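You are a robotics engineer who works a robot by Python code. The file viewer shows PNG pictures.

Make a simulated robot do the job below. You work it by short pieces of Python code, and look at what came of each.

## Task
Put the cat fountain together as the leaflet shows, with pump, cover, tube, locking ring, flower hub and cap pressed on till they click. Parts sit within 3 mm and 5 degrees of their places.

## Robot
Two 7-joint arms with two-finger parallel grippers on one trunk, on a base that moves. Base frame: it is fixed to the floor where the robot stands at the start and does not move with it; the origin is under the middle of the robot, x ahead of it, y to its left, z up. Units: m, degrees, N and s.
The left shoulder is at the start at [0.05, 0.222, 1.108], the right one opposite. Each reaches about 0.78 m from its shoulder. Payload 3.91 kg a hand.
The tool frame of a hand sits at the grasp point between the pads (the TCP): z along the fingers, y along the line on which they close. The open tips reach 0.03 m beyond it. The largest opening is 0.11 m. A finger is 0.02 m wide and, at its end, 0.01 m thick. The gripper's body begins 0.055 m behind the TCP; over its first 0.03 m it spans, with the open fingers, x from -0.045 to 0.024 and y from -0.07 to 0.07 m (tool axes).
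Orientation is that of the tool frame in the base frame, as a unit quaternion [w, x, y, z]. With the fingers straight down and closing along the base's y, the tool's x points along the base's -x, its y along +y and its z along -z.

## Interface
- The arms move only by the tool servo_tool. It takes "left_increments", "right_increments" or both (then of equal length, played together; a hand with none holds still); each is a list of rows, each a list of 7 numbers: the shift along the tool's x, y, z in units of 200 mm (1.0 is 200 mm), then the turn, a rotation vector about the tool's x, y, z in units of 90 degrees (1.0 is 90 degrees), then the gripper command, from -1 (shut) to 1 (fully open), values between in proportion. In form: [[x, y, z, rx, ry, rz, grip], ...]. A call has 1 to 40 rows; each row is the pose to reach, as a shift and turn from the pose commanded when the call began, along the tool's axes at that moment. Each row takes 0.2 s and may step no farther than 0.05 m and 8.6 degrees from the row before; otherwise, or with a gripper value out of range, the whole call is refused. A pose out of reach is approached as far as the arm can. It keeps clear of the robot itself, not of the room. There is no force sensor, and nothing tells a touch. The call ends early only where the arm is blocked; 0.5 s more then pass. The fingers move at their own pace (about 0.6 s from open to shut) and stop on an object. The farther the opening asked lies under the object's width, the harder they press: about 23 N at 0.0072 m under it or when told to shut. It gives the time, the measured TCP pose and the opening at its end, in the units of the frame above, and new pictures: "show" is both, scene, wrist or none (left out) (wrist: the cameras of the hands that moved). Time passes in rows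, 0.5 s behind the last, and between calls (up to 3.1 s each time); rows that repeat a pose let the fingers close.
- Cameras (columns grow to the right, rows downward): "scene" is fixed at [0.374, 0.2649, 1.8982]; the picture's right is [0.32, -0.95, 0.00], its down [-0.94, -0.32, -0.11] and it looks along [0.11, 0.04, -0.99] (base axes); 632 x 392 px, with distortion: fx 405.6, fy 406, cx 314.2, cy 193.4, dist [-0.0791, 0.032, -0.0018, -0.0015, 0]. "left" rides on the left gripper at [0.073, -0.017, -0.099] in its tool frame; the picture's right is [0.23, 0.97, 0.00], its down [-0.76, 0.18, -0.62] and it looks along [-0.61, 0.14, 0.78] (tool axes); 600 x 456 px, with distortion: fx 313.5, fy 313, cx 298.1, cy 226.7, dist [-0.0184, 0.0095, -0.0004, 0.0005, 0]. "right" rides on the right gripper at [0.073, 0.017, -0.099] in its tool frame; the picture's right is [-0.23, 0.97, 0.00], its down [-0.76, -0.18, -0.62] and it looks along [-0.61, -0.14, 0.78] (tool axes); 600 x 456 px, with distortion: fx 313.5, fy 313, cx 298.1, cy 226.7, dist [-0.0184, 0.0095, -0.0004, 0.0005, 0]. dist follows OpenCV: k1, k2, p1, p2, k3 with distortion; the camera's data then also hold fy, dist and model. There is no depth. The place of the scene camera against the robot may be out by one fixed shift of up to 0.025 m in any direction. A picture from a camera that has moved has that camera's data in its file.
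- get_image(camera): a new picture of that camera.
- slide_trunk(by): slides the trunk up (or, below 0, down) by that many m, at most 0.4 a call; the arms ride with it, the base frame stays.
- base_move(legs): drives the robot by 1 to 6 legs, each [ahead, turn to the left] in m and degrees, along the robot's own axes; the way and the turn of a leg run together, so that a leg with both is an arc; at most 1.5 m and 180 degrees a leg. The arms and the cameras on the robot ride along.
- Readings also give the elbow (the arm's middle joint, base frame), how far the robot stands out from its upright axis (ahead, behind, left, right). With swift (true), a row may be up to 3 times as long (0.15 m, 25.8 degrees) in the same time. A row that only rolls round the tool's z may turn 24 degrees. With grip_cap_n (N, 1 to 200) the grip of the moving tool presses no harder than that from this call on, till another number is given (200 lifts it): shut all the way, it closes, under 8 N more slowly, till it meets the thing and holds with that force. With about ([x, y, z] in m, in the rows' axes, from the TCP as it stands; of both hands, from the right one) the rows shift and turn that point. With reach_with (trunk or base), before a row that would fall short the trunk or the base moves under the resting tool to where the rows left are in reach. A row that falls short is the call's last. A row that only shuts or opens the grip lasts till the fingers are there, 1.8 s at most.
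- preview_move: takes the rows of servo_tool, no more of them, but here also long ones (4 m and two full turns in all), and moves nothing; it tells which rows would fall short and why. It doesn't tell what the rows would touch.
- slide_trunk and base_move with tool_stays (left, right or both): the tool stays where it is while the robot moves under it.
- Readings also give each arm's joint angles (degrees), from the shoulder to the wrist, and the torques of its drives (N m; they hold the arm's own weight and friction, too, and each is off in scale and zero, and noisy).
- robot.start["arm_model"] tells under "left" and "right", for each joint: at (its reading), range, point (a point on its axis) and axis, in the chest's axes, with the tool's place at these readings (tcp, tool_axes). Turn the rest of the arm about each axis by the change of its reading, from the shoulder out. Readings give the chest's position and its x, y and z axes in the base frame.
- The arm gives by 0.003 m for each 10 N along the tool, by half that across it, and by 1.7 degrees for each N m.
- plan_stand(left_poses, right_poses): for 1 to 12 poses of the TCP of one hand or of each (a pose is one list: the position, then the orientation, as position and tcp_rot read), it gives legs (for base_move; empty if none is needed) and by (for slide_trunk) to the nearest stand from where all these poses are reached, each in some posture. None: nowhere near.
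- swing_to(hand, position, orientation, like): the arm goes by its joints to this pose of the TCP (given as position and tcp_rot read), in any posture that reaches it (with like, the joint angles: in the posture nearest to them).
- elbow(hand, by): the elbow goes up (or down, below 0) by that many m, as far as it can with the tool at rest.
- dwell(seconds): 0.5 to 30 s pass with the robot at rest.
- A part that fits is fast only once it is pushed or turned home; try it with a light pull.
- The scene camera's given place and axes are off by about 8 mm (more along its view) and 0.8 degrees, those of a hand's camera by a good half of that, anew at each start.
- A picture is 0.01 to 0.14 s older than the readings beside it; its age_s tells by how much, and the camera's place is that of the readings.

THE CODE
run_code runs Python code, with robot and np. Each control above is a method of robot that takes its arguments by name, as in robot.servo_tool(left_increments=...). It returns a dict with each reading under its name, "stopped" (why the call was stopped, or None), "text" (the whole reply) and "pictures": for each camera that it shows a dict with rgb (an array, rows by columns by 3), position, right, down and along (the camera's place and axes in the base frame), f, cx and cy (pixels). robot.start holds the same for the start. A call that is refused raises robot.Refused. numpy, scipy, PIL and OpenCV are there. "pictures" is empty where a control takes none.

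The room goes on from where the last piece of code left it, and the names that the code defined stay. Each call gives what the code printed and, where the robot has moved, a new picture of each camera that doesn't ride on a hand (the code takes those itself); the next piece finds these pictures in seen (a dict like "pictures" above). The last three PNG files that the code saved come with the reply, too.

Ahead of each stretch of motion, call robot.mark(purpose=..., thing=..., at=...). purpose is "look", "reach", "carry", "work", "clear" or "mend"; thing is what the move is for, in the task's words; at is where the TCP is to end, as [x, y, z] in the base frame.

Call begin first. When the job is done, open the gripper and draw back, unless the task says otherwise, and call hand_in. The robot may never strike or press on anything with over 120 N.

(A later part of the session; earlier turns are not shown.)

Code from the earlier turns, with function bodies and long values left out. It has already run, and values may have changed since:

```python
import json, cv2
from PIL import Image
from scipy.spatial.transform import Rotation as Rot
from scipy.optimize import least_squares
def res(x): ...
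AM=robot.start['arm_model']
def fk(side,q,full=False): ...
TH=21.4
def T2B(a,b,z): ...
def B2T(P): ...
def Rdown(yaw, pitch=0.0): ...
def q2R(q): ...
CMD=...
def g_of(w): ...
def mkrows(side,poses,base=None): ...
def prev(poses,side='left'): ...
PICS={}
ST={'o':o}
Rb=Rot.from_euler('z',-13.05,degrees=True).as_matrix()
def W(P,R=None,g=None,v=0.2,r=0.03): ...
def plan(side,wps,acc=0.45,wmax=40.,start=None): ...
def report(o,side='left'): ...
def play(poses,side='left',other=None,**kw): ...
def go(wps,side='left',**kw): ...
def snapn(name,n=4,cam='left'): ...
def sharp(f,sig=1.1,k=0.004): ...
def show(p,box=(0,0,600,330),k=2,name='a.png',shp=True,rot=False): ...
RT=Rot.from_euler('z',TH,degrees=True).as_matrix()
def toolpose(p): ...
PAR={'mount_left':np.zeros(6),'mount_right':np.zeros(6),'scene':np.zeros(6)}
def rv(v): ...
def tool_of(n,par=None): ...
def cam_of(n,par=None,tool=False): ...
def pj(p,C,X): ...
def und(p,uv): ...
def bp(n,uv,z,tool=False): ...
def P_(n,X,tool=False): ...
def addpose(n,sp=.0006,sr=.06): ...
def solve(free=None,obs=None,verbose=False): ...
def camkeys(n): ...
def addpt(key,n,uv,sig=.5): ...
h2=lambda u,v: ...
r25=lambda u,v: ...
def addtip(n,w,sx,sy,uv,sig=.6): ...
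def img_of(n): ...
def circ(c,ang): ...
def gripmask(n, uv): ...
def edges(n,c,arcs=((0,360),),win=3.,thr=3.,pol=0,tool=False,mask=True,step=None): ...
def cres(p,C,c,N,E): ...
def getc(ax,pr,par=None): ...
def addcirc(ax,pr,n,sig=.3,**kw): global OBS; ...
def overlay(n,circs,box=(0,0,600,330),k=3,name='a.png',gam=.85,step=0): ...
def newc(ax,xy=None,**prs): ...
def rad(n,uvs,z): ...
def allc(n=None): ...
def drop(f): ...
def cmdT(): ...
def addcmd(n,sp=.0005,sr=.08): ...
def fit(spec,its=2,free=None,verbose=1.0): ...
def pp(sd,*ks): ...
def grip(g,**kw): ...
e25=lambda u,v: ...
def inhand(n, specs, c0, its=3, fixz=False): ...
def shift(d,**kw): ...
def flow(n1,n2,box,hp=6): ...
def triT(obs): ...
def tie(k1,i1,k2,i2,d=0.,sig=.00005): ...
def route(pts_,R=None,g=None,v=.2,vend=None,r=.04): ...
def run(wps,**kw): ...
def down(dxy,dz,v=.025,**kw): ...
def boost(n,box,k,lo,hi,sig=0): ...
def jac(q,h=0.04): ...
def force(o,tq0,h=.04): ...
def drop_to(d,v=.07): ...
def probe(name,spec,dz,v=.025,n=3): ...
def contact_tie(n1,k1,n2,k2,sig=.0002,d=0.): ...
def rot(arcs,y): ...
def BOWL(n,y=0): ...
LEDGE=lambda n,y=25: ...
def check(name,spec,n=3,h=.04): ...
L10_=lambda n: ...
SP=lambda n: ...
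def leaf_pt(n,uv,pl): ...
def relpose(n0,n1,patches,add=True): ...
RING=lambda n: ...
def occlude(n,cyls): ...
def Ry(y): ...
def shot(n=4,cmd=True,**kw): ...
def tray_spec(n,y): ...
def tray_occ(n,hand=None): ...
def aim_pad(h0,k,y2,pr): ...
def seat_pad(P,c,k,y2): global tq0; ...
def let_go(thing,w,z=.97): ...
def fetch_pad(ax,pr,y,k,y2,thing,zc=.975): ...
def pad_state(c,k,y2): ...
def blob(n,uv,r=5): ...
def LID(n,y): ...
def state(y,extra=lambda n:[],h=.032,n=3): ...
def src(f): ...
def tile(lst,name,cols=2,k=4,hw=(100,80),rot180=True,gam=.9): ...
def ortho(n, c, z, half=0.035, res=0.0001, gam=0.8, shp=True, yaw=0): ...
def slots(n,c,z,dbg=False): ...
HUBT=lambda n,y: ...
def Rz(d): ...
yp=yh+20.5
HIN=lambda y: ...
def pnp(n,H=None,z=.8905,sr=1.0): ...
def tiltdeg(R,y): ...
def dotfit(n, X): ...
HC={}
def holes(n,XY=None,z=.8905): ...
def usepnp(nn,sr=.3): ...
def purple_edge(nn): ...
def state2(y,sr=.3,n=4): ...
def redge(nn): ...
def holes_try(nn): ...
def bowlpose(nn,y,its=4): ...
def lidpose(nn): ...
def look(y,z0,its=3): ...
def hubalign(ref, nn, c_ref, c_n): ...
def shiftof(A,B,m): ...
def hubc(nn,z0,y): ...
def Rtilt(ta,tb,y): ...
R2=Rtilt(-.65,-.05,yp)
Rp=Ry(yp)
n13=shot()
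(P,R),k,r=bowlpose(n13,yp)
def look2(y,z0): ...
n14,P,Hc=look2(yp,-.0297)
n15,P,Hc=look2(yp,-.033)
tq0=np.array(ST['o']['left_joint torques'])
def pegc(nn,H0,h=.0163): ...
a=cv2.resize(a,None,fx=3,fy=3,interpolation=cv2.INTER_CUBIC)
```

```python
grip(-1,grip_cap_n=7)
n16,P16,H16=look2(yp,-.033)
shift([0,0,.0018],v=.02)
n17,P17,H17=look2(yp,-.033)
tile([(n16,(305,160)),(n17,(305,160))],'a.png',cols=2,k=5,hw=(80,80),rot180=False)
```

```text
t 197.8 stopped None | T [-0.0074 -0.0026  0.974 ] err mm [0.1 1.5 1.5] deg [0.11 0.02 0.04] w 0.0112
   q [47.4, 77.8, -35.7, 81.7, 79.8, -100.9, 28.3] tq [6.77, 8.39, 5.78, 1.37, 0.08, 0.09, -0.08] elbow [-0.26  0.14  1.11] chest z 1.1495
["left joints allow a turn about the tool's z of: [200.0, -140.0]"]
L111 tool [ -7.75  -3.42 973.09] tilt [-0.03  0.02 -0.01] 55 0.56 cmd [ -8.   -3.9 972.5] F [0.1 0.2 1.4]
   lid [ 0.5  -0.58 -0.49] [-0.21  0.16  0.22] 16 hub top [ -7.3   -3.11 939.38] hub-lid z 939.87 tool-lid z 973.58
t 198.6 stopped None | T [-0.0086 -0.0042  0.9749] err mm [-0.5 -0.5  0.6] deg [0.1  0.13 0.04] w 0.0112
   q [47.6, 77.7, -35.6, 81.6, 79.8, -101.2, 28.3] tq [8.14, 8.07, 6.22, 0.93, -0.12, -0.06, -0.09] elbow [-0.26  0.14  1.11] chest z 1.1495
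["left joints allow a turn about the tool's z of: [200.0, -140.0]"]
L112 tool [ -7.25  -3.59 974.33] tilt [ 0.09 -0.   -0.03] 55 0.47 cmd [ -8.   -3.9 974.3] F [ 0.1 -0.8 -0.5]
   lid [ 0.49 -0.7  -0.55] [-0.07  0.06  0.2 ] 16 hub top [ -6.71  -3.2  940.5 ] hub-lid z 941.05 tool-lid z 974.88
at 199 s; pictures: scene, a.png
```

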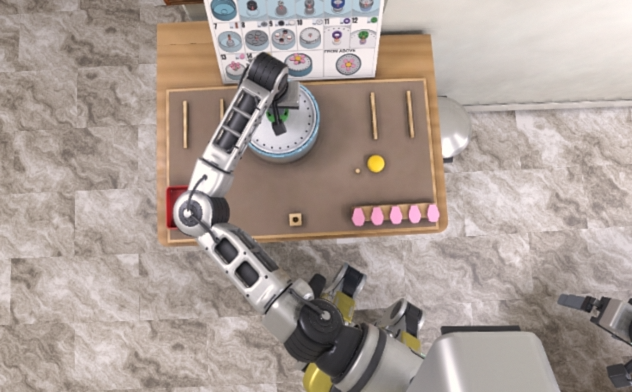

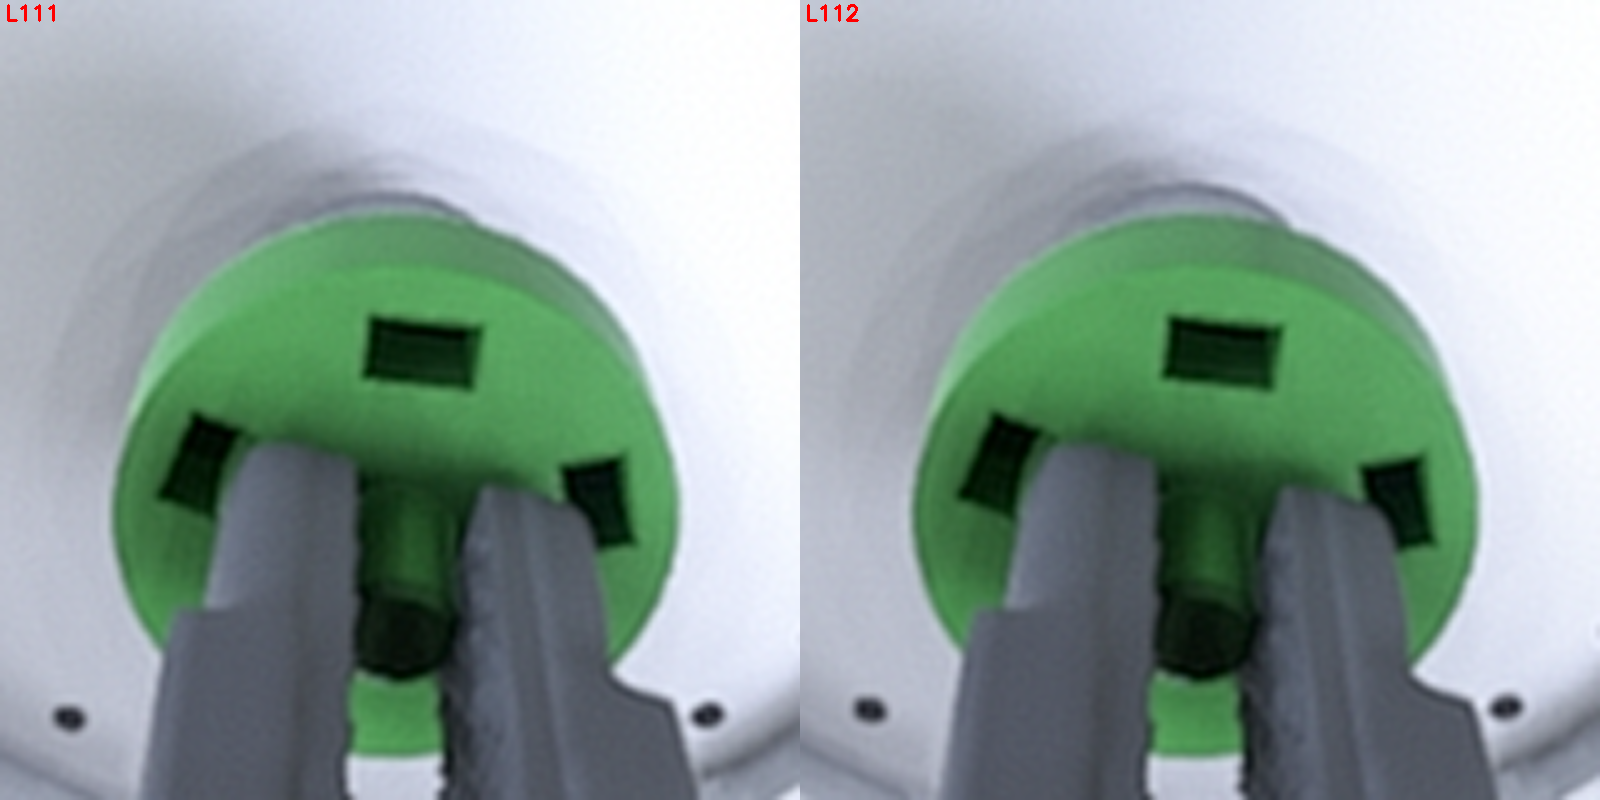

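```python
print(ST['o']['text'])
am=robot.start['arm_model']
for s in ('left','right'): print(s,am[s])
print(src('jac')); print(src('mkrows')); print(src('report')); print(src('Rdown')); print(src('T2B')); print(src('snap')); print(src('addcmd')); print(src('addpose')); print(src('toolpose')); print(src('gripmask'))
Image.fromarray(seen['scene']['rgb']).crop((120,0,632,392)).resize((1536,1176),Image.BICUBIC).save('a.png')
```

```text
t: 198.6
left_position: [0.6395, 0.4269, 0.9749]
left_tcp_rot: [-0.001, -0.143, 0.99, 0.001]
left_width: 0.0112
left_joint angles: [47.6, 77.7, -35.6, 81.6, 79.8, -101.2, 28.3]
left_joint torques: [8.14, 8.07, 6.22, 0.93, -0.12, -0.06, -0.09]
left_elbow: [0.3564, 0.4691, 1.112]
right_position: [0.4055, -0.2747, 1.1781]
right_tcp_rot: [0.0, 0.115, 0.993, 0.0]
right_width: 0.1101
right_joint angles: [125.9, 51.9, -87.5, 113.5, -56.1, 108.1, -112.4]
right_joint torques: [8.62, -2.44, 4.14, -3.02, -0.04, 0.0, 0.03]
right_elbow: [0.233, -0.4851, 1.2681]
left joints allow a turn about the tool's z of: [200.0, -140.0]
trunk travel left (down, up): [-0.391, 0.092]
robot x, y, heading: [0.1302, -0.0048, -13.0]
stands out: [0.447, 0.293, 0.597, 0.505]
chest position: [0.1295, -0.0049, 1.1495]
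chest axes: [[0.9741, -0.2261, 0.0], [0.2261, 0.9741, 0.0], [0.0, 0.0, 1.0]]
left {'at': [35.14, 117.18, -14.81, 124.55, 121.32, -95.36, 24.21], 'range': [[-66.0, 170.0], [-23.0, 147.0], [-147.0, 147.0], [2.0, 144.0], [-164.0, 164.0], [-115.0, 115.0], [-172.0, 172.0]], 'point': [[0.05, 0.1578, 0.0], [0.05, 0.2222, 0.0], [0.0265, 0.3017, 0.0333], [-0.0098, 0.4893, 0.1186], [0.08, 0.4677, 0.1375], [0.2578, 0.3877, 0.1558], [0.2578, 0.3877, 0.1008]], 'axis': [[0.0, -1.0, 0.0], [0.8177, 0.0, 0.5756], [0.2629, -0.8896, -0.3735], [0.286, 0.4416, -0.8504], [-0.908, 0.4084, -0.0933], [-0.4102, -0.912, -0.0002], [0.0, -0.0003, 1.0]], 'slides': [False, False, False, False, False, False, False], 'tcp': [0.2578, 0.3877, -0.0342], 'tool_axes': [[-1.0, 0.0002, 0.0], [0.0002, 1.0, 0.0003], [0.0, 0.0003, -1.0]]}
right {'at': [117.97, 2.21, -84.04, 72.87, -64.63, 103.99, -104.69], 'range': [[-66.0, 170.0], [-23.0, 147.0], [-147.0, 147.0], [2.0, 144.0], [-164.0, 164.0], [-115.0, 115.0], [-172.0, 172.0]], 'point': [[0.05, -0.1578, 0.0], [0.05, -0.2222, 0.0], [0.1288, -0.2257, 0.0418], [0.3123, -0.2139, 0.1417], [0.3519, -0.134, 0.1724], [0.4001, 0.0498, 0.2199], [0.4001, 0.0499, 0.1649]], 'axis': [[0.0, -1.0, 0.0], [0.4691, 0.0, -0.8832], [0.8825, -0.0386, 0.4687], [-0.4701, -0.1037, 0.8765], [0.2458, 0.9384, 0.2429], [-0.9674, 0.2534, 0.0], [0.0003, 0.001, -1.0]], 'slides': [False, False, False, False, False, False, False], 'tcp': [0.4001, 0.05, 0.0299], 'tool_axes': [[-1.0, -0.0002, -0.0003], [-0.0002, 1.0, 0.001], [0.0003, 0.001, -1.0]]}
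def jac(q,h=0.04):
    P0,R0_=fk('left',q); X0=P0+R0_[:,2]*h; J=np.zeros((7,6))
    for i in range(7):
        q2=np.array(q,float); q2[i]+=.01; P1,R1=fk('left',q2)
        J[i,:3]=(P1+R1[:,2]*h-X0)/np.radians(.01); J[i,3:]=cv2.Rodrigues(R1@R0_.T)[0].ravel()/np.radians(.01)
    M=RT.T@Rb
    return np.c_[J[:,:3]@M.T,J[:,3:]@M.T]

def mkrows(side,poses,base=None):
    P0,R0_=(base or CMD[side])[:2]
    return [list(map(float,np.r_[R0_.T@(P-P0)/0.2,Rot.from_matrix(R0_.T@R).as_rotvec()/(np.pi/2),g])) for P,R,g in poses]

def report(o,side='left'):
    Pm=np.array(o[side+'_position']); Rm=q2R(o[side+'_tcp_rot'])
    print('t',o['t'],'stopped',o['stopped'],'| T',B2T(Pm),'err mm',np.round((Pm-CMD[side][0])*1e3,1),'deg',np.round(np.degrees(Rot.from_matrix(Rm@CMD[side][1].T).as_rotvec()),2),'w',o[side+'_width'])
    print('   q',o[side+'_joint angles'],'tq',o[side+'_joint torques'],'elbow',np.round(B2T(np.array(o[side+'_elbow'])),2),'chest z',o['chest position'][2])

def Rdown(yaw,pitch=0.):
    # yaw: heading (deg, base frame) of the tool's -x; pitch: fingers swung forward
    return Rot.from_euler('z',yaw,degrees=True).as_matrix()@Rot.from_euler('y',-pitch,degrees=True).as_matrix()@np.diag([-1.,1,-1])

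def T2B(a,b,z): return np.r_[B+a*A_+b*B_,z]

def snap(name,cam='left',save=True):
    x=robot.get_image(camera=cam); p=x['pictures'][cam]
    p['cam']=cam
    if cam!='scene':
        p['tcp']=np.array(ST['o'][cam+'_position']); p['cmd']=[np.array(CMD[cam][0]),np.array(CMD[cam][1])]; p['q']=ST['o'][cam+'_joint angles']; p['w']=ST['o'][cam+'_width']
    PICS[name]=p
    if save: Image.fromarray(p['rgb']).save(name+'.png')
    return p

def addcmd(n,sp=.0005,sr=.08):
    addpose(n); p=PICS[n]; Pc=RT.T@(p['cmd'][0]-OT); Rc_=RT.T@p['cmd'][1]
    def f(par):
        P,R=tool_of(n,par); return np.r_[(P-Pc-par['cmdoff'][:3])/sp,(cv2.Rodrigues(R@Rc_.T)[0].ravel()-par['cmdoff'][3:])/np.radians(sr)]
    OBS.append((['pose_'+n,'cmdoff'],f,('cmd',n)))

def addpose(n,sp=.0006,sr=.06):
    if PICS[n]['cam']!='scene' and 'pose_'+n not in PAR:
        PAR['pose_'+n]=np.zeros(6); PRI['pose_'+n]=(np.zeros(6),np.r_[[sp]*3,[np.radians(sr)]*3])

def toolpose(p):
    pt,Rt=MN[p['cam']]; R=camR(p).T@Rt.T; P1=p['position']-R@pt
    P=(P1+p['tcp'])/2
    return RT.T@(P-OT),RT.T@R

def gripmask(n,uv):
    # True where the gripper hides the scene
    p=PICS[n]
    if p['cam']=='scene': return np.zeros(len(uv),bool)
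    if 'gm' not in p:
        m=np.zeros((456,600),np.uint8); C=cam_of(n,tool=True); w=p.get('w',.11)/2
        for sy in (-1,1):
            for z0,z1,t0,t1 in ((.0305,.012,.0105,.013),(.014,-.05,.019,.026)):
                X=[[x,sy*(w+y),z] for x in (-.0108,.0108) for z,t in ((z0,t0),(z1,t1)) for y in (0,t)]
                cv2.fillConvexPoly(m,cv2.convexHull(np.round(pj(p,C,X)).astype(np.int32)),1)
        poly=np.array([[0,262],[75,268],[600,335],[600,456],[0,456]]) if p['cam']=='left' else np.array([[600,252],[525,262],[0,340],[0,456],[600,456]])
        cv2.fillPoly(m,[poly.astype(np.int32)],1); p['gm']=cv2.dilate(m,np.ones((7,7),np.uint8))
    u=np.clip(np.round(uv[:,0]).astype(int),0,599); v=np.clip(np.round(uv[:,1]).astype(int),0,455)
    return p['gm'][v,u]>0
at 199 s; pictures: a.png
```

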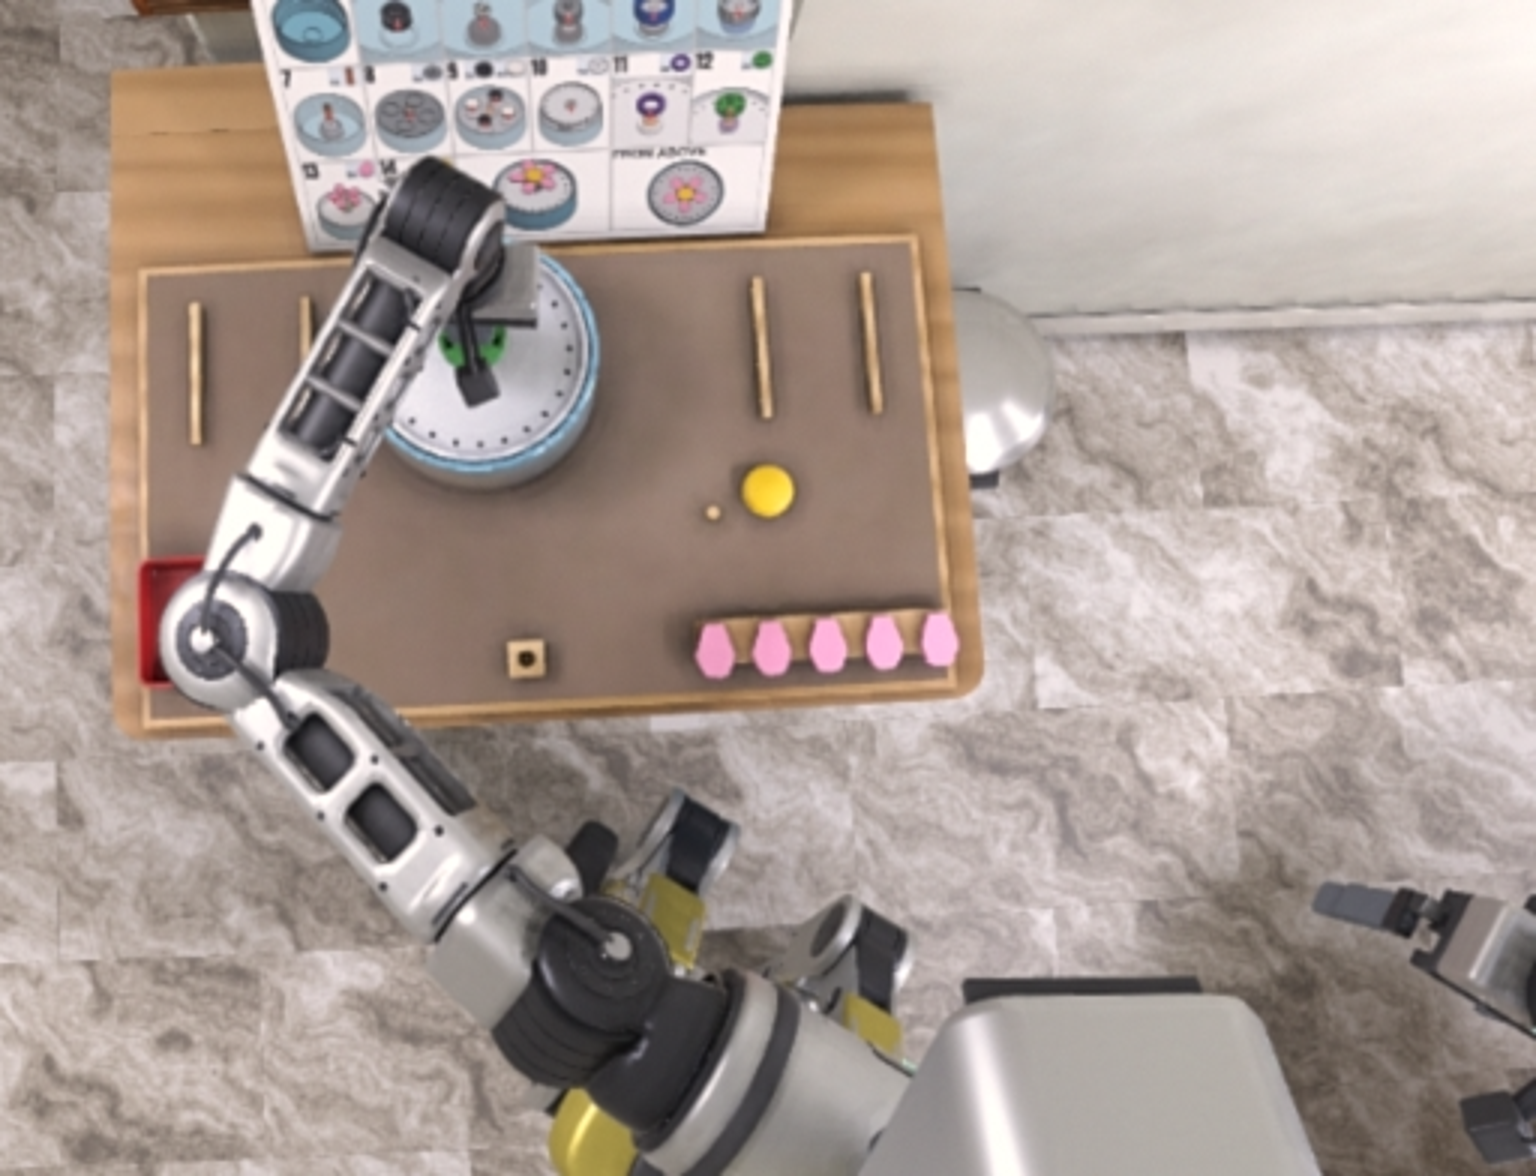

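```python
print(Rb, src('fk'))
bear=38.
def Rr(e,bearing=bear): return Rdown(TH+bearing,90-e)
def rpose(s,e,ztip,bearing=bear):
    # right TCP such that the fingertips' lower corner is s short of the axis, at height ztip
    u=np.array([np.cos(np.radians(bearing)),np.sin(np.radians(bearing))]); ce,se=np.cos(np.radians(e)),np.sin(np.radians(e))
    x=-s+.0096*se-.0310*ce; z=ztip+.0096*ce+.0310*se
    return T2B(*(PAR['A_top']+x*u),z),Rr(e,bearing)
def qof(R): 
    q=Rot.from_matrix(R).as_quat(); return [float(q[3]),*map(float,q[:3])]
Pr,R_=rpose(.03,28,.8905)
try: print(robot.plan_stand(left_poses=[[*map(float,T2B(-.008,-.004,.97)),*qof(Ry(10))],[*map(float,T2B(.009,.204,.86)),*qof(Ry(10))],[*map(float,T2B(.01,-.307,.855)),*qof(Ry(10))]],right_poses=[[*map(float,Pr),*qof(R_)]])['text'])
except Exception as e: print(e)
robot.mark(purpose='mend',thing='cover',at=list(map(float,T2B(-.008,-.0039,.992))))
shift([0,0,-.0022],v=.03)
grip(g_of(.034),grip_cap_n=200)
shift([0,0,.020],v=.1)
o=robot.base_move(legs=[[0.056,19.0]],tool_stays='left'); ST['o']=o; print(o['text'])
```

```text
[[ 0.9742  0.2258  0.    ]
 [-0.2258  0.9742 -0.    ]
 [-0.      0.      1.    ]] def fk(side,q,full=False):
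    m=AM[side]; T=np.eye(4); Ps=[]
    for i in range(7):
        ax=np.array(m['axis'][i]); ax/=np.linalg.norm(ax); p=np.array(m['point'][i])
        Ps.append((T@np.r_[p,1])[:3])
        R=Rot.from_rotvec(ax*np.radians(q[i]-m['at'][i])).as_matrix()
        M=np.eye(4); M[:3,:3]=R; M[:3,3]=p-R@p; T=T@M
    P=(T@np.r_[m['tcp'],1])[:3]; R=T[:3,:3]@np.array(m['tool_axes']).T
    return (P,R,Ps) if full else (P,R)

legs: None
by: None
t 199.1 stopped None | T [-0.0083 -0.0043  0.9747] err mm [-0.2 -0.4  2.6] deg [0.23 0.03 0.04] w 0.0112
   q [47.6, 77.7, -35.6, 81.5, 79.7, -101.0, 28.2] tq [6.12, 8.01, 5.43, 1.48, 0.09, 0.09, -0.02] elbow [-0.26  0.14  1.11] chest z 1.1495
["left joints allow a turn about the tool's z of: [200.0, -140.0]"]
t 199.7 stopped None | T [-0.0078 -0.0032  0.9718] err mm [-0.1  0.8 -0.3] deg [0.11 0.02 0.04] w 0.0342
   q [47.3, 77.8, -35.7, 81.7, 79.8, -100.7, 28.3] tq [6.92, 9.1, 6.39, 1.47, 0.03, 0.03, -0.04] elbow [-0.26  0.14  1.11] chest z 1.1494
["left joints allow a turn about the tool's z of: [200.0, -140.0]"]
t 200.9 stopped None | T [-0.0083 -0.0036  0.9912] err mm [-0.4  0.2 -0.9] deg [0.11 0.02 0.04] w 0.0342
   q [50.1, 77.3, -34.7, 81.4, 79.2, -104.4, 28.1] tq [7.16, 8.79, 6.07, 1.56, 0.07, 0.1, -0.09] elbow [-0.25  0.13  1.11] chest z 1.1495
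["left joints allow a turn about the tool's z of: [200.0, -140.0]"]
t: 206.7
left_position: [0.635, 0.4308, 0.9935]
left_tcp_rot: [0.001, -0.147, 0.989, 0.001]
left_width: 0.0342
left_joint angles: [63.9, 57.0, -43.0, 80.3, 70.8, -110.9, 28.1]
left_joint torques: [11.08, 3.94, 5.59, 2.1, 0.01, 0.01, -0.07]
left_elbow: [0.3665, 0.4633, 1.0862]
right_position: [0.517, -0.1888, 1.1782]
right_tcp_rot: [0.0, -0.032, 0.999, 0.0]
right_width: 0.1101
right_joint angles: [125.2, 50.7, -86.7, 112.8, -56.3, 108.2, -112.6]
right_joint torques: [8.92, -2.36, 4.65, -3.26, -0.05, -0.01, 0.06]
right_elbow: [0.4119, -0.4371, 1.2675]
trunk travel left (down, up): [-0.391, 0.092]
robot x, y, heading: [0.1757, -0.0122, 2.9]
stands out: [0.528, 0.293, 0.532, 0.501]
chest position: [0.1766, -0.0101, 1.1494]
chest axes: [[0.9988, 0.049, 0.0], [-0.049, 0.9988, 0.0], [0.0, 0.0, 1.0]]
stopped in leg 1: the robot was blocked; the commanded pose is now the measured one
at 207 s; pictures: scene
```

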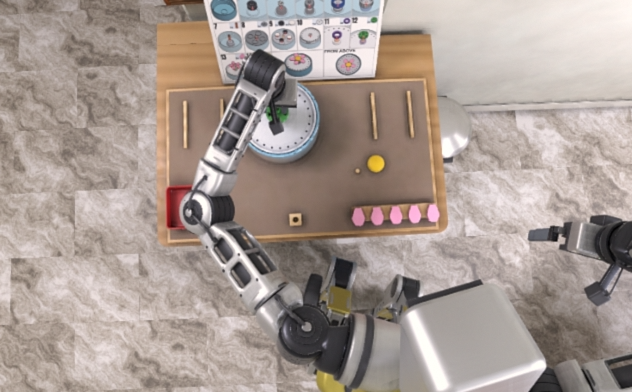

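```python
acc=0
for i in range(6): acc=acc+robot.get_image(camera='scene')['pictures']['scene']['rgb'].astype(float)
S1=(acc/6).astype(np.uint8)
Image.fromarray(S1).crop((230,200,480,392)).resize((1500,1152),Image.BICUBIC).save('a.png')
o=ST['o']
Rb=np.array(o['chest axes']).T
for s in ('left','right'):
    CMD[s]=[np.array(o[s+'_position']),q2R(o[s+'_tcp_rot']),CMD[s][2]]
snapn('R2',4,'right'); show(PICS['R2'],(0,0,600,456),2,'b.png')
n18=shot(4,cmd=False); show(PICS[n18],(0,0,600,456),2,'c.png')
print(B2T(np.r_[o['robot x, y, heading'][:2],0]),cmdT(),tiltdeg(RT.T@CMD['left'][1],yp))
```

```text
[-0.6007 -0.2438  0.    ] [-0.0114  0.001   0.9935] [ 0.0854 -0.1377  0.5085]
at 207 s; pictures: a.png, b.png, c.png
```

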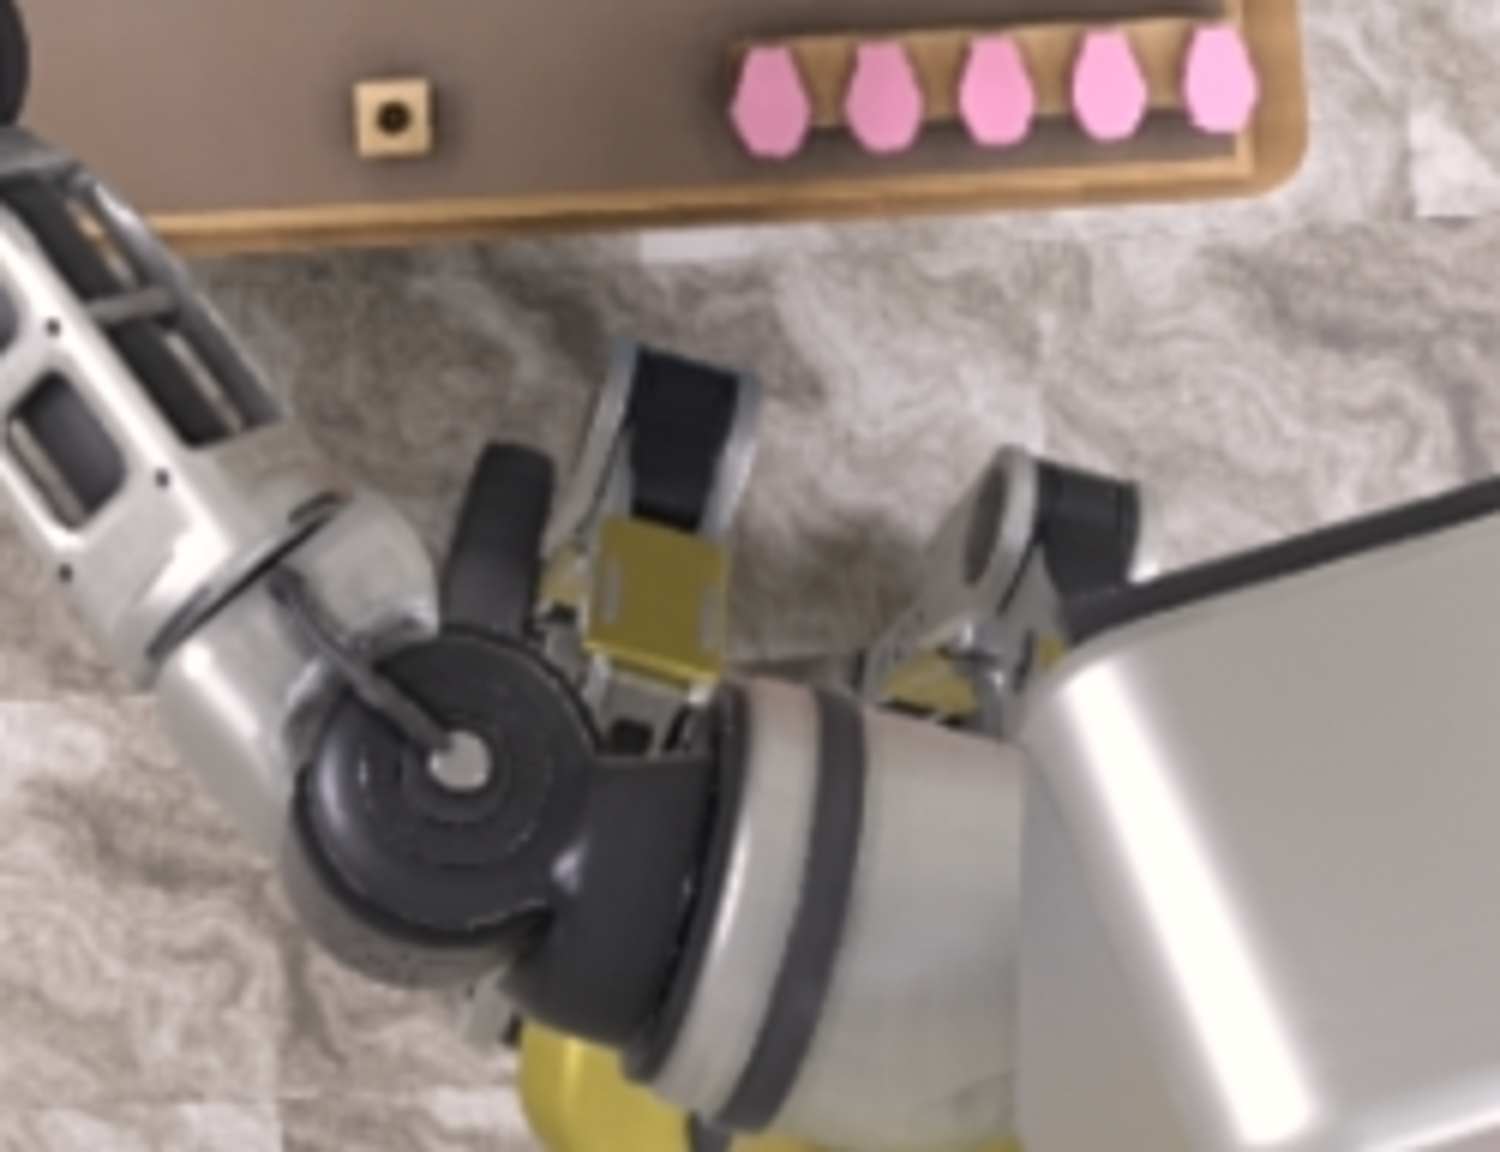

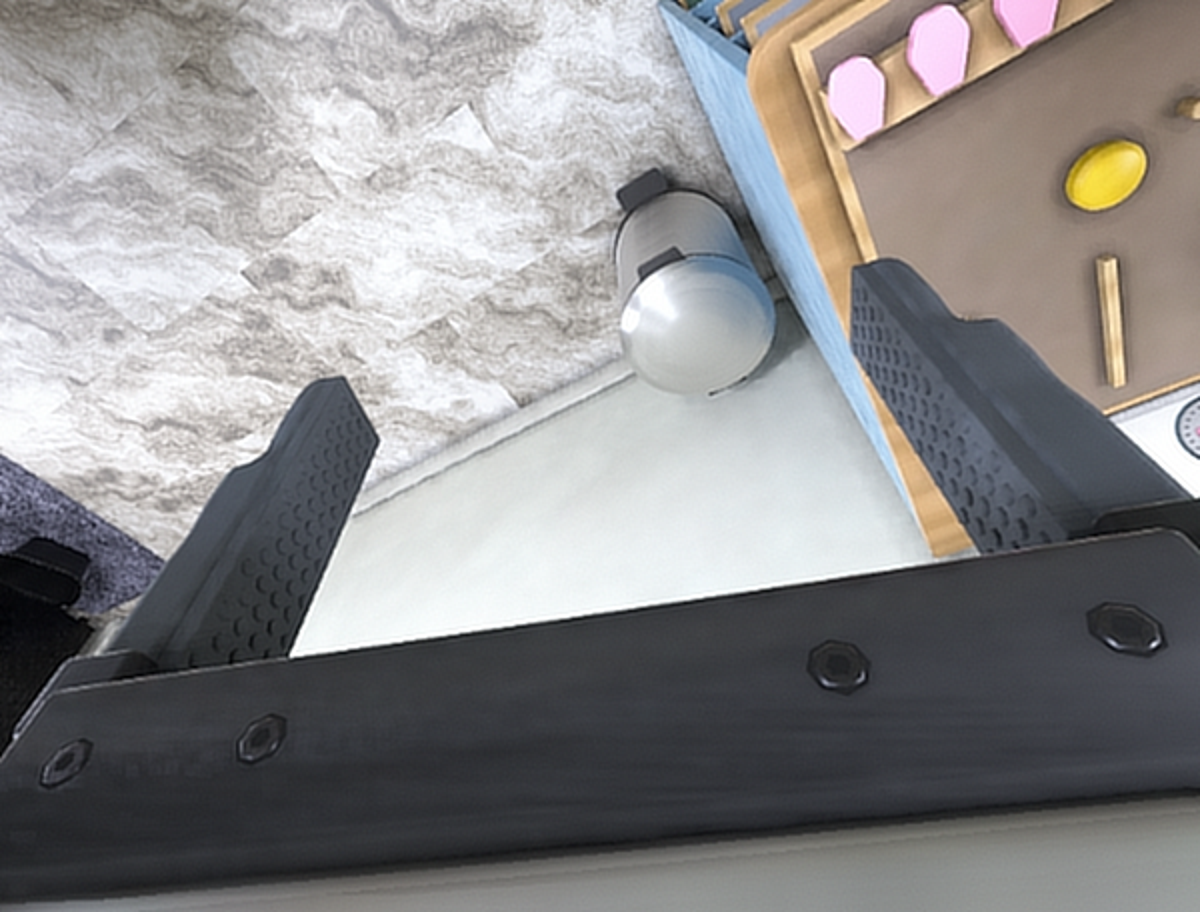

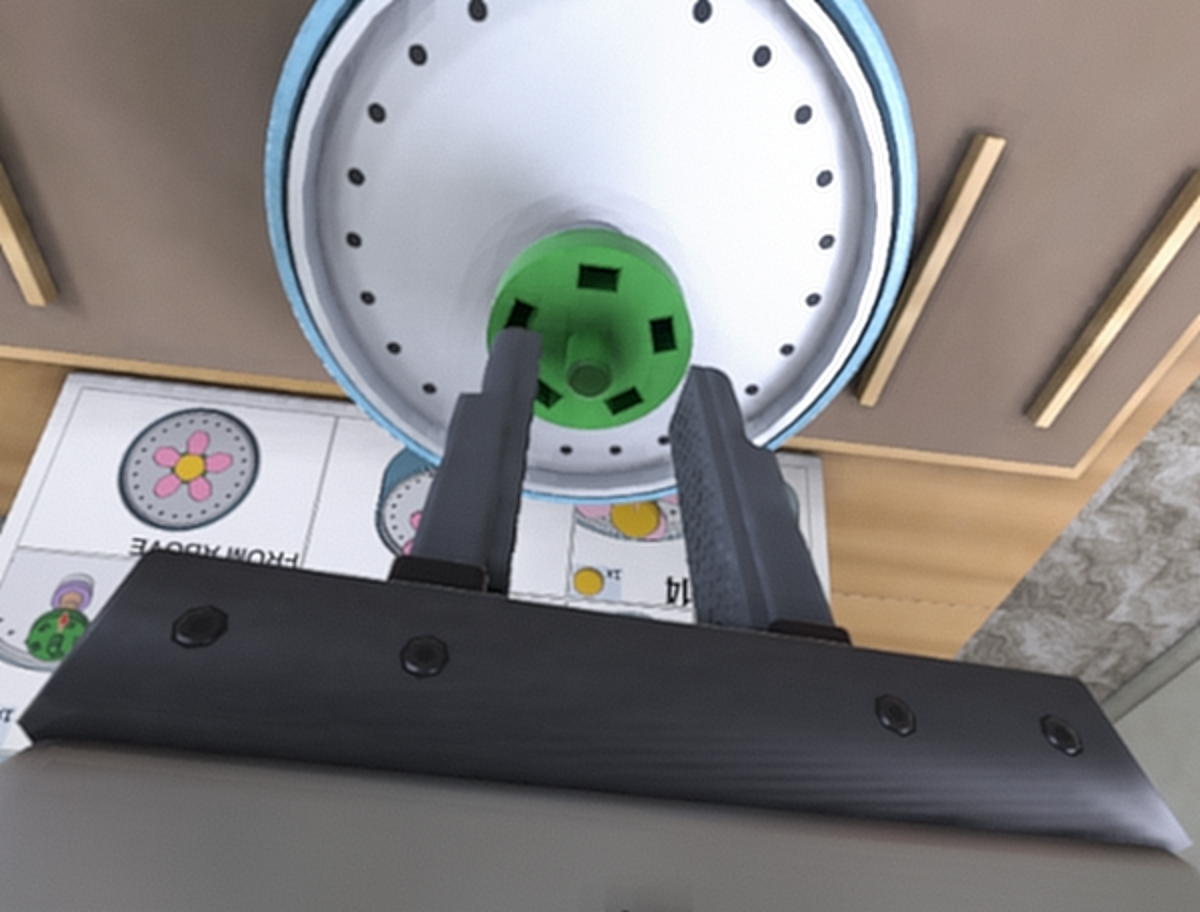

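```python
(P,R),k,r=bowlpose(n18,yp); HC.pop(n18,None); holes(n18)
print('tool',np.round(P*1e3,2),np.round(tiltdeg(R,yp),2),k,r,'pose corr',np.round(PAR['pose_'+n18]*1e3,2),'lid',*lidpose(n18))
Hc=hubc(n18,-.054,yp); print('hub',np.round(Hc*1e3,2))
print(np.round(slots(n18,Hc,Hc[2]),1))
e_=28; s_=.030
Pr,R_=rpose(s_,e_,.8905)
Pr0,_=rpose(s_+.075,e_,.945); Pr1,_=rpose(s_,e_,.900)
c=B2T(CMD['right'][0]); print('right now',c,'pre',B2T(Pr0),'end',B2T(Pr))
wr=[W(T2B(-.20,-.20,1.02),Rr(45,30),g_of(.06),v=.2,r=.08),W(Pr0,R_,g_of(.044),v=.18,r=.03),W(Pr1,R_,v=.08)]
ps=plan('right',wr); print(len(ps)); print(prev(ps+plan('right',[W(Pr-np.r_[0,0,.02])],start=ps[-1]),'right'))
for p,_,_ in ps: print(np.round(B2T(p),3),end=' ')
```

```text
tool [-10.31   0.9  992.19] [ 0.1  -0.16  0.54] 52 0.2065569901881716 pose corr [ 0.25 -0.25 -0.72 -0.32 -0.07  0.  ] lid [ 0.46 -0.77 -0.74] [-0.08  0.    0.21]
hub [-13.92  -4.62 949.36]
[[-65.3  18.   32.6  15.2]
 [ 10.4  13.6  12.    6.2]
 [ 35.9  20.8   9.6   5.9]
 [102.7  19.    9.6   5.9]
 [179.3  16.7   9.5   6.1]]
right now [-0.3474 -0.5328  1.1782] pre [-0.1087 -0.0822  0.968 ] end [-0.0496 -0.036   0.9135]
22
right hand would fall short: row 19, 20, 21, 22, 23, 24, 25 (row 19: joint 2 at its end (1 is at the shoulder); short by 0.004 m and 0.0 degrees; no clear posture reaches the last pose from here; with reach_with the robot looks for a place from which the rows are in reach)
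[-0.344 -0.526  1.175] [-0.335 -0.505  1.165] [-0.321 -0.473  1.15 ] [-0.307 -0.441  1.135] [-0.293 -0.409  1.119] [-0.278 -0.377  1.104] [-0.264 -0.344  1.089] [-0.25  -0.312  1.073] [-0.235 -0.28   1.058] [-0.221 -0.248  1.043] [-0.205 -0.217  1.029] [-0.187 -0.188  1.015] [-0.169 -0.16   1.003] [-0.149 -0.134  0.991] [-0.129 -0.109  0.98 ] [-0.113 -0.089  0.97 ] [-0.098 -0.074  0.96 ] [-0.086 -0.065  0.951] [-0.076 -0.057  0.943] [-0.066 -0.048  0.935] [-0.055 -0.04   0.927] [-0.05  -0.036  0.923]
at 207 s; pictures: scene
```

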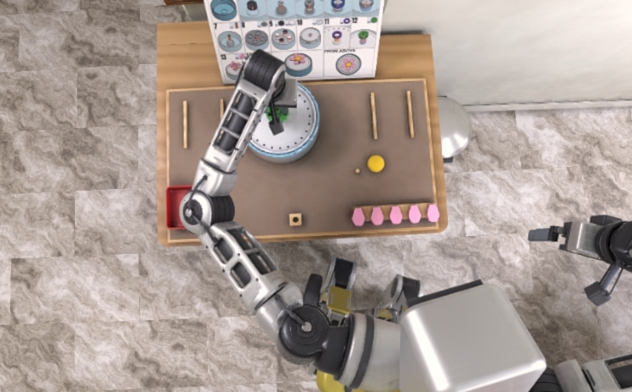

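```python
def ik(side,Pb,Rb_,base,chz=1.1494,q0=None,tries=8,margin=4.):
    x,y,h=base; Rc=Rot.from_euler('z',h,degrees=True).as_matrix(); P=Rc.T@(Pb-np.r_[x,y,chz]); R=Rc.T@Rb_
    rg=np.array(AM[side]['range']); lo,hi=rg[:,0]+margin,rg[:,1]-margin; rs=np.random.RandomState(0); best=None
    for t in range(tries):
        qs=np.clip(q0 if (t==0 and q0 is not None) else lo+(hi-lo)*rs.rand(7),lo+.01,hi-.01)
        def f(q):
            p,r=fk(side,q); return np.r_[(p-P)*1e3,np.degrees(cv2.Rodrigues(r@R.T)[0].ravel())*3,(q-qs)*1e-3]
        so=least_squares(f,qs,bounds=(lo,hi),max_nfev=60); e=np.linalg.norm(so.fun[:6])
        if best is None or e<best[0]-.05: best=(e,so.x)
        if e<.3: break
    return round(best[0],1),np.round(best[1])
qr=np.array(ST['o']['right_joint angles']); ql=np.array(ST['o']['left_joint angles'])
for h in (2.9,10,15,20,25,30):
    base=(0.1766,-0.0101,h)
    out=[]
    for br in (38,50,60):
        Pr,R_=rpose(.03,28,.8705,br); out.append((br,ik('right',Pr,R_,base,q0=np.array([60,-10,-85,40,-50,30,-100.]),tries=3)))
    print(h,out); print('     left',ik('left',T2B(-.008,-.004,.99),Ry(10),base,q0=ql,tries=2),ik('left',T2B(-.008,-.004,.93),Ry(10),base,q0=ql,tries=2))
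Pr,R_=rpose(.03,28,.8905,45)
try: print(robot.plan_stand(left_poses=[[*map(float,T2B(-.008,-.004,.97)),*qof(Ry(10))]],right_poses=[[*map(float,Pr),*qof(R_)]])['text'])
except Exception as e: print(e)
```

```text
2.9 [(38, (np.float64(51.8), array([  61.,  -19.,  -90.,   59., -160.,   24., -132.]))), (50, (np.float64(45.0), array([  63.,  -19.,  -90.,   54., -133.,   17., -161.]))), (60, (np.float64(47.6), array([ 65., -19., -90.,  49., -95.,  16., 159.])))]
     left (np.float64(0.0), array([  65.,   57.,  -46.,   79.,   72., -110.,   43.])) (np.float64(0.0), array([  57.,   57.,  -46.,   79.,   70., -102.,   42.]))
10 [(38, (np.float64(16.8), array([ 63., -19., -90.,  54.,  18., -29.,  55.]))), (50, (np.float64(8.1), array([  66.,  -19.,  -90.,   47., -131.,   19., -159.]))), (60, (np.float64(11.2), array([ 67., -19., -90.,  41., -84.,  18., 151.])))]
     left (np.float64(0.0), array([  79.,   48.,  -65.,   71.,   77., -104.,   42.])) (np.float64(0.0), array([  66.,   45.,  -53.,   71.,   67., -102.,   40.]))
15 [(38, (np.float64(0.0), array([  74.,  -18., -105.,   55., -160.,   31., -104.]))), (50, (np.float64(0.0), array([  79.,  -16., -113.,   52., -146.,   13., -115.]))), (60, (np.float64(0.0), array([  85.,  -19., -128.,   44., -157.,   -7.,  -93.])))]
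     left (np.float64(0.0), array([  84.,   39.,  -72.,   64.,   80., -100.,   39.])) (np.float64(0.0), array([ 72.,  37., -60.,  64.,  69., -99.,  38.]))
20 [(38, (np.float64(0.9), array([  90.,  -18., -128.,   62., -160.,   30.,  -72.]))), (50, (np.float64(0.0), array([  81.,   -8., -113.,   60., -157.,   17., -103.]))), (60, (np.float64(0.0), array([  86.,  -10., -124.,   54., -103.,   -1., -150.])))]
     left (np.float64(0.0), array([ 88.,  30., -78.,  56.,  82., -98.,  36.])) (np.float64(0.0), array([ 76.,  28., -65.,  56.,  70., -97.,  35.]))
25 [(38, (np.float64(3.5), array([  94.,  -14., -132.,   68., -160.,   33.,  -65.]))), (50, (np.float64(0.0), array([  79.,    0., -107.,   67., -160.,   23., -105.]))), (60, (np.float64(0.0), array([  68.,    3.,  -88.,   62., -121.,   19., -168.])))]
     left (np.float64(0.0), array([ 93.,  20., -89.,  45.,  90., -93.,  32.])) (np.float64(0.0), array([ 81.,  19., -74.,  45.,  75., -93.,  31.]))
30 [(38, (np.float64(0.0), array([  85.,   -0., -117.,   75.,   14.,  -41.,  100.]))), (50, (np.float64(0.0), array([  71.,    9.,  -95.,   74., -160.,   29., -117.]))), (60, (np.float64(0.0), array([  81.,    9., -110.,   70., -152.,   11., -115.])))]
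     left (np.float64(0.0), array([ 93.,   7., -91.,  30.,  93., -92.,  24.])) (np.float64(0.0), array([ 85.,   7., -82.,  30.,  81., -89.,  24.]))
legs: [[0.0, -63.4], [-0.1677, 0.0], [0.0, 63.4]]
by: -0.1
at 207 s; pictures: scene
```

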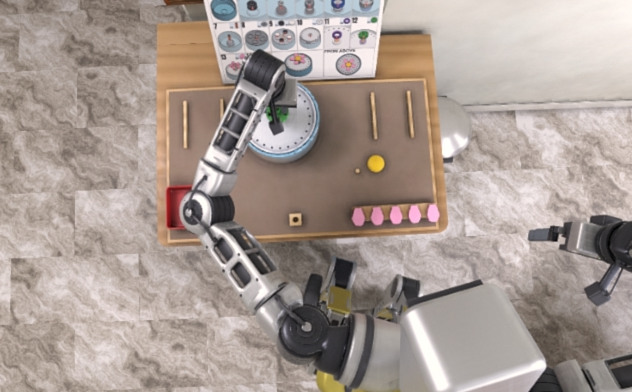

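```python
o=robot.base_move(legs=[[0.0,17.0]],tool_stays='left'); ST['o']=o; print(o['text'])
Rb=np.array(o['chest axes']).T
def resync(sides=('left','right')):
    o=ST['o']
    for s in sides: CMD[s]=[np.array(o[s+'_position']),q2R(o[s+'_tcp_rot']),CMD[s][2]]
resync()
n19=shot(4,cmd=False); (P,R),k,r=bowlpose(n19,yp); HC.pop(n19,None); holes(n19)
print('tool',np.round(P*1e3,2),np.round(tiltdeg(R,yp),2),k,r,'cmd',cmdT(),tiltdeg(RT.T@CMD['left'][1],yp),'lid',*lidpose(n19))
for br,e_ in ((45,28),(55,28),(65,28),(55,33),(65,33)):
    Pr,R_=rpose(s_,e_,.8905,br); Pr0,_=rpose(s_+.06,e_,.935,br); Pr1,_=rpose(s_,e_,.900,br)
    wr=[W(Pr0,R_,g_of(.044),v=.2,r=.03),W(Pr1,R_,v=.08)]
    ps=plan('right',wr); print(br,e_,len(ps),prev(ps+plan('right',[W(Pr-np.r_[0,0,.02])],start=ps[-1]),'right'))
```

```text
t: 210.2
left_position: [0.635, 0.4311, 0.9936]
left_tcp_rot: [0.001, -0.15, 0.989, 0.002]
left_width: 0.0342
left_joint angles: [76.7, 26.8, -51.8, 57.2, 61.0, -108.9, 18.7]
left_joint torques: [15.09, 1.11, 4.66, 3.15, 0.0, -0.02, 0.0]
left_elbow: [0.3593, 0.4225, 1.0994]
right_position: [0.5544, -0.0797, 1.1773]
right_tcp_rot: [0.0, -0.18, 0.984, 0.0]
right_width: 0.1101
right_joint angles: [124.7, 50.6, -86.1, 112.7, -56.4, 108.6, -112.6]
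right_joint torques: [8.7, -1.84, 4.69, -3.31, 0.03, -0.02, 0.02]
right_elbow: [0.5341, -0.3522, 1.2625]
trunk travel left (down, up): [-0.391, 0.092]
robot x, y, heading: [0.1753, -0.0125, 20.0]
stands out: [0.627, 0.293, 0.414, 0.501]
chest position: [0.1766, -0.0101, 1.1494]
chest axes: [[0.9408, 0.3391, 0.0], [-0.3391, 0.9408, 0.0], [0.0, 0.0, 1.0]]
tool [-10.07   1.36 992.37] [ 0.14 -0.16  0.75] 52 0.22858165065809324 cmd [-0.0113  0.0013  0.9936] [ 0.1969 -0.1638  0.8485] lid [ 0.49 -0.71 -0.68] [-0.15  0.03  0.14]
45 28 18 every row is in reach
55 28 18 every row is in reach
65 28 18 every row is in reach
55 33 18 every row is in reach
65 33 18 right hand would fall short: row 14, 15, 16, 17, 18, 19, 20, 21 (row 14: joint 7 at its end (1 is at the shoulder); short by 0.016 m and 2.0 degrees; another posture of the arm reaches the last pose; with reach_with the robot looks for a place from which the rows are in reach)
at 210 s; pictures: scene
```

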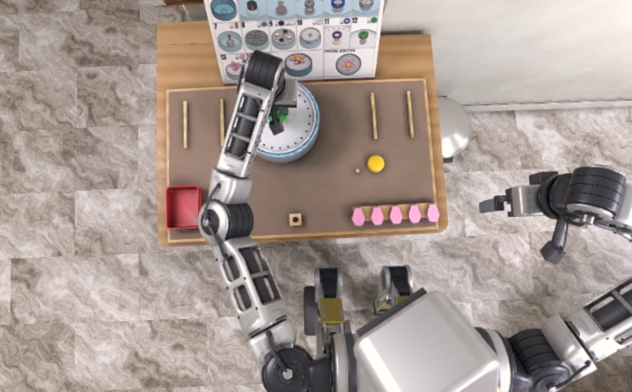

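```python
CMD['left'][0]=T2B(*P); CMD['left'][1]=RT@R
br=50.; e_=28; s_=.038
Pr,RR=rpose(s_,e_,.8905,br); Pr0,_=rpose(s_+.06,e_,.935,br); Pr1,_=rpose(s_,e_,.9005,br)
pr=plan('right',[W(Pr0,RR,g_of(.044),v=.2,r=.03),W(Pr1,RR,v=.08)])
pl=plan('left',[W(T2B(-.0074,-.0034,.984),Ry(yp),g_of(.024),v=.03,r=.004),W(T2B(-.0074,-.0034,.9730),Ry(yp),v=.03)])
pl=[CMD['left']]*(len(pr)-len(pl))+pl
print(robot.preview_move(left_increments=mkrows('left',pl),right_increments=mkrows('right',pr))['text'])
robot.mark(purpose='mend',thing='lid',at=list(map(float,Pr)))
o=play(pl,'left',other=pr); report(o,'right')
tq0=np.array(o['left_joint torques']); tqr=np.array(o['right_joint torques'])
n20=shot(4,cmd=False); snapn('R3',4,'right'); addpose('R3')
show(PICS[n20],(0,0,600,330),2.5,'a.png'); show(PICS['R3'],(0,0,600,456),2,'b.png',rot=True)
```

```text
every row is in reach
t 214.4 stopped None | T [-0.0076 -0.0039  0.9728] err mm [-0.1 -0.5 -0.2] deg [ 0.24 -0.08 -0.19] w 0.0238
   q [75.1, 26.0, -52.2, 56.4, 60.3, -106.9, 17.7] tq [15.79, 1.2, 4.6, 2.98, 0.06, -0.12, -0.02] elbow [-0.27  0.09  1.09] chest z 1.1469
["left joints allow a turn about the tool's z of: [190.0, -160.0]", "right joints allow a turn about the tool's z of: [180.0, -90.0]"]
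t 214.4 stopped None | T [-0.048  -0.052   0.9237] err mm [-0.2 -2.1  0.2] deg [-0.05  0.23  0.22] w 0.0445
   q [79.4, -3.1, -102.2, 67.8, -147.7, 23.7, -120.0] tq [13.82, -0.83, 5.63, 0.03, -0.33, -0.41, 0.08] elbow [-0.26 -0.44  1.09] chest z 1.1469
at 214 s; pictures: scene, a.png, b.png
```

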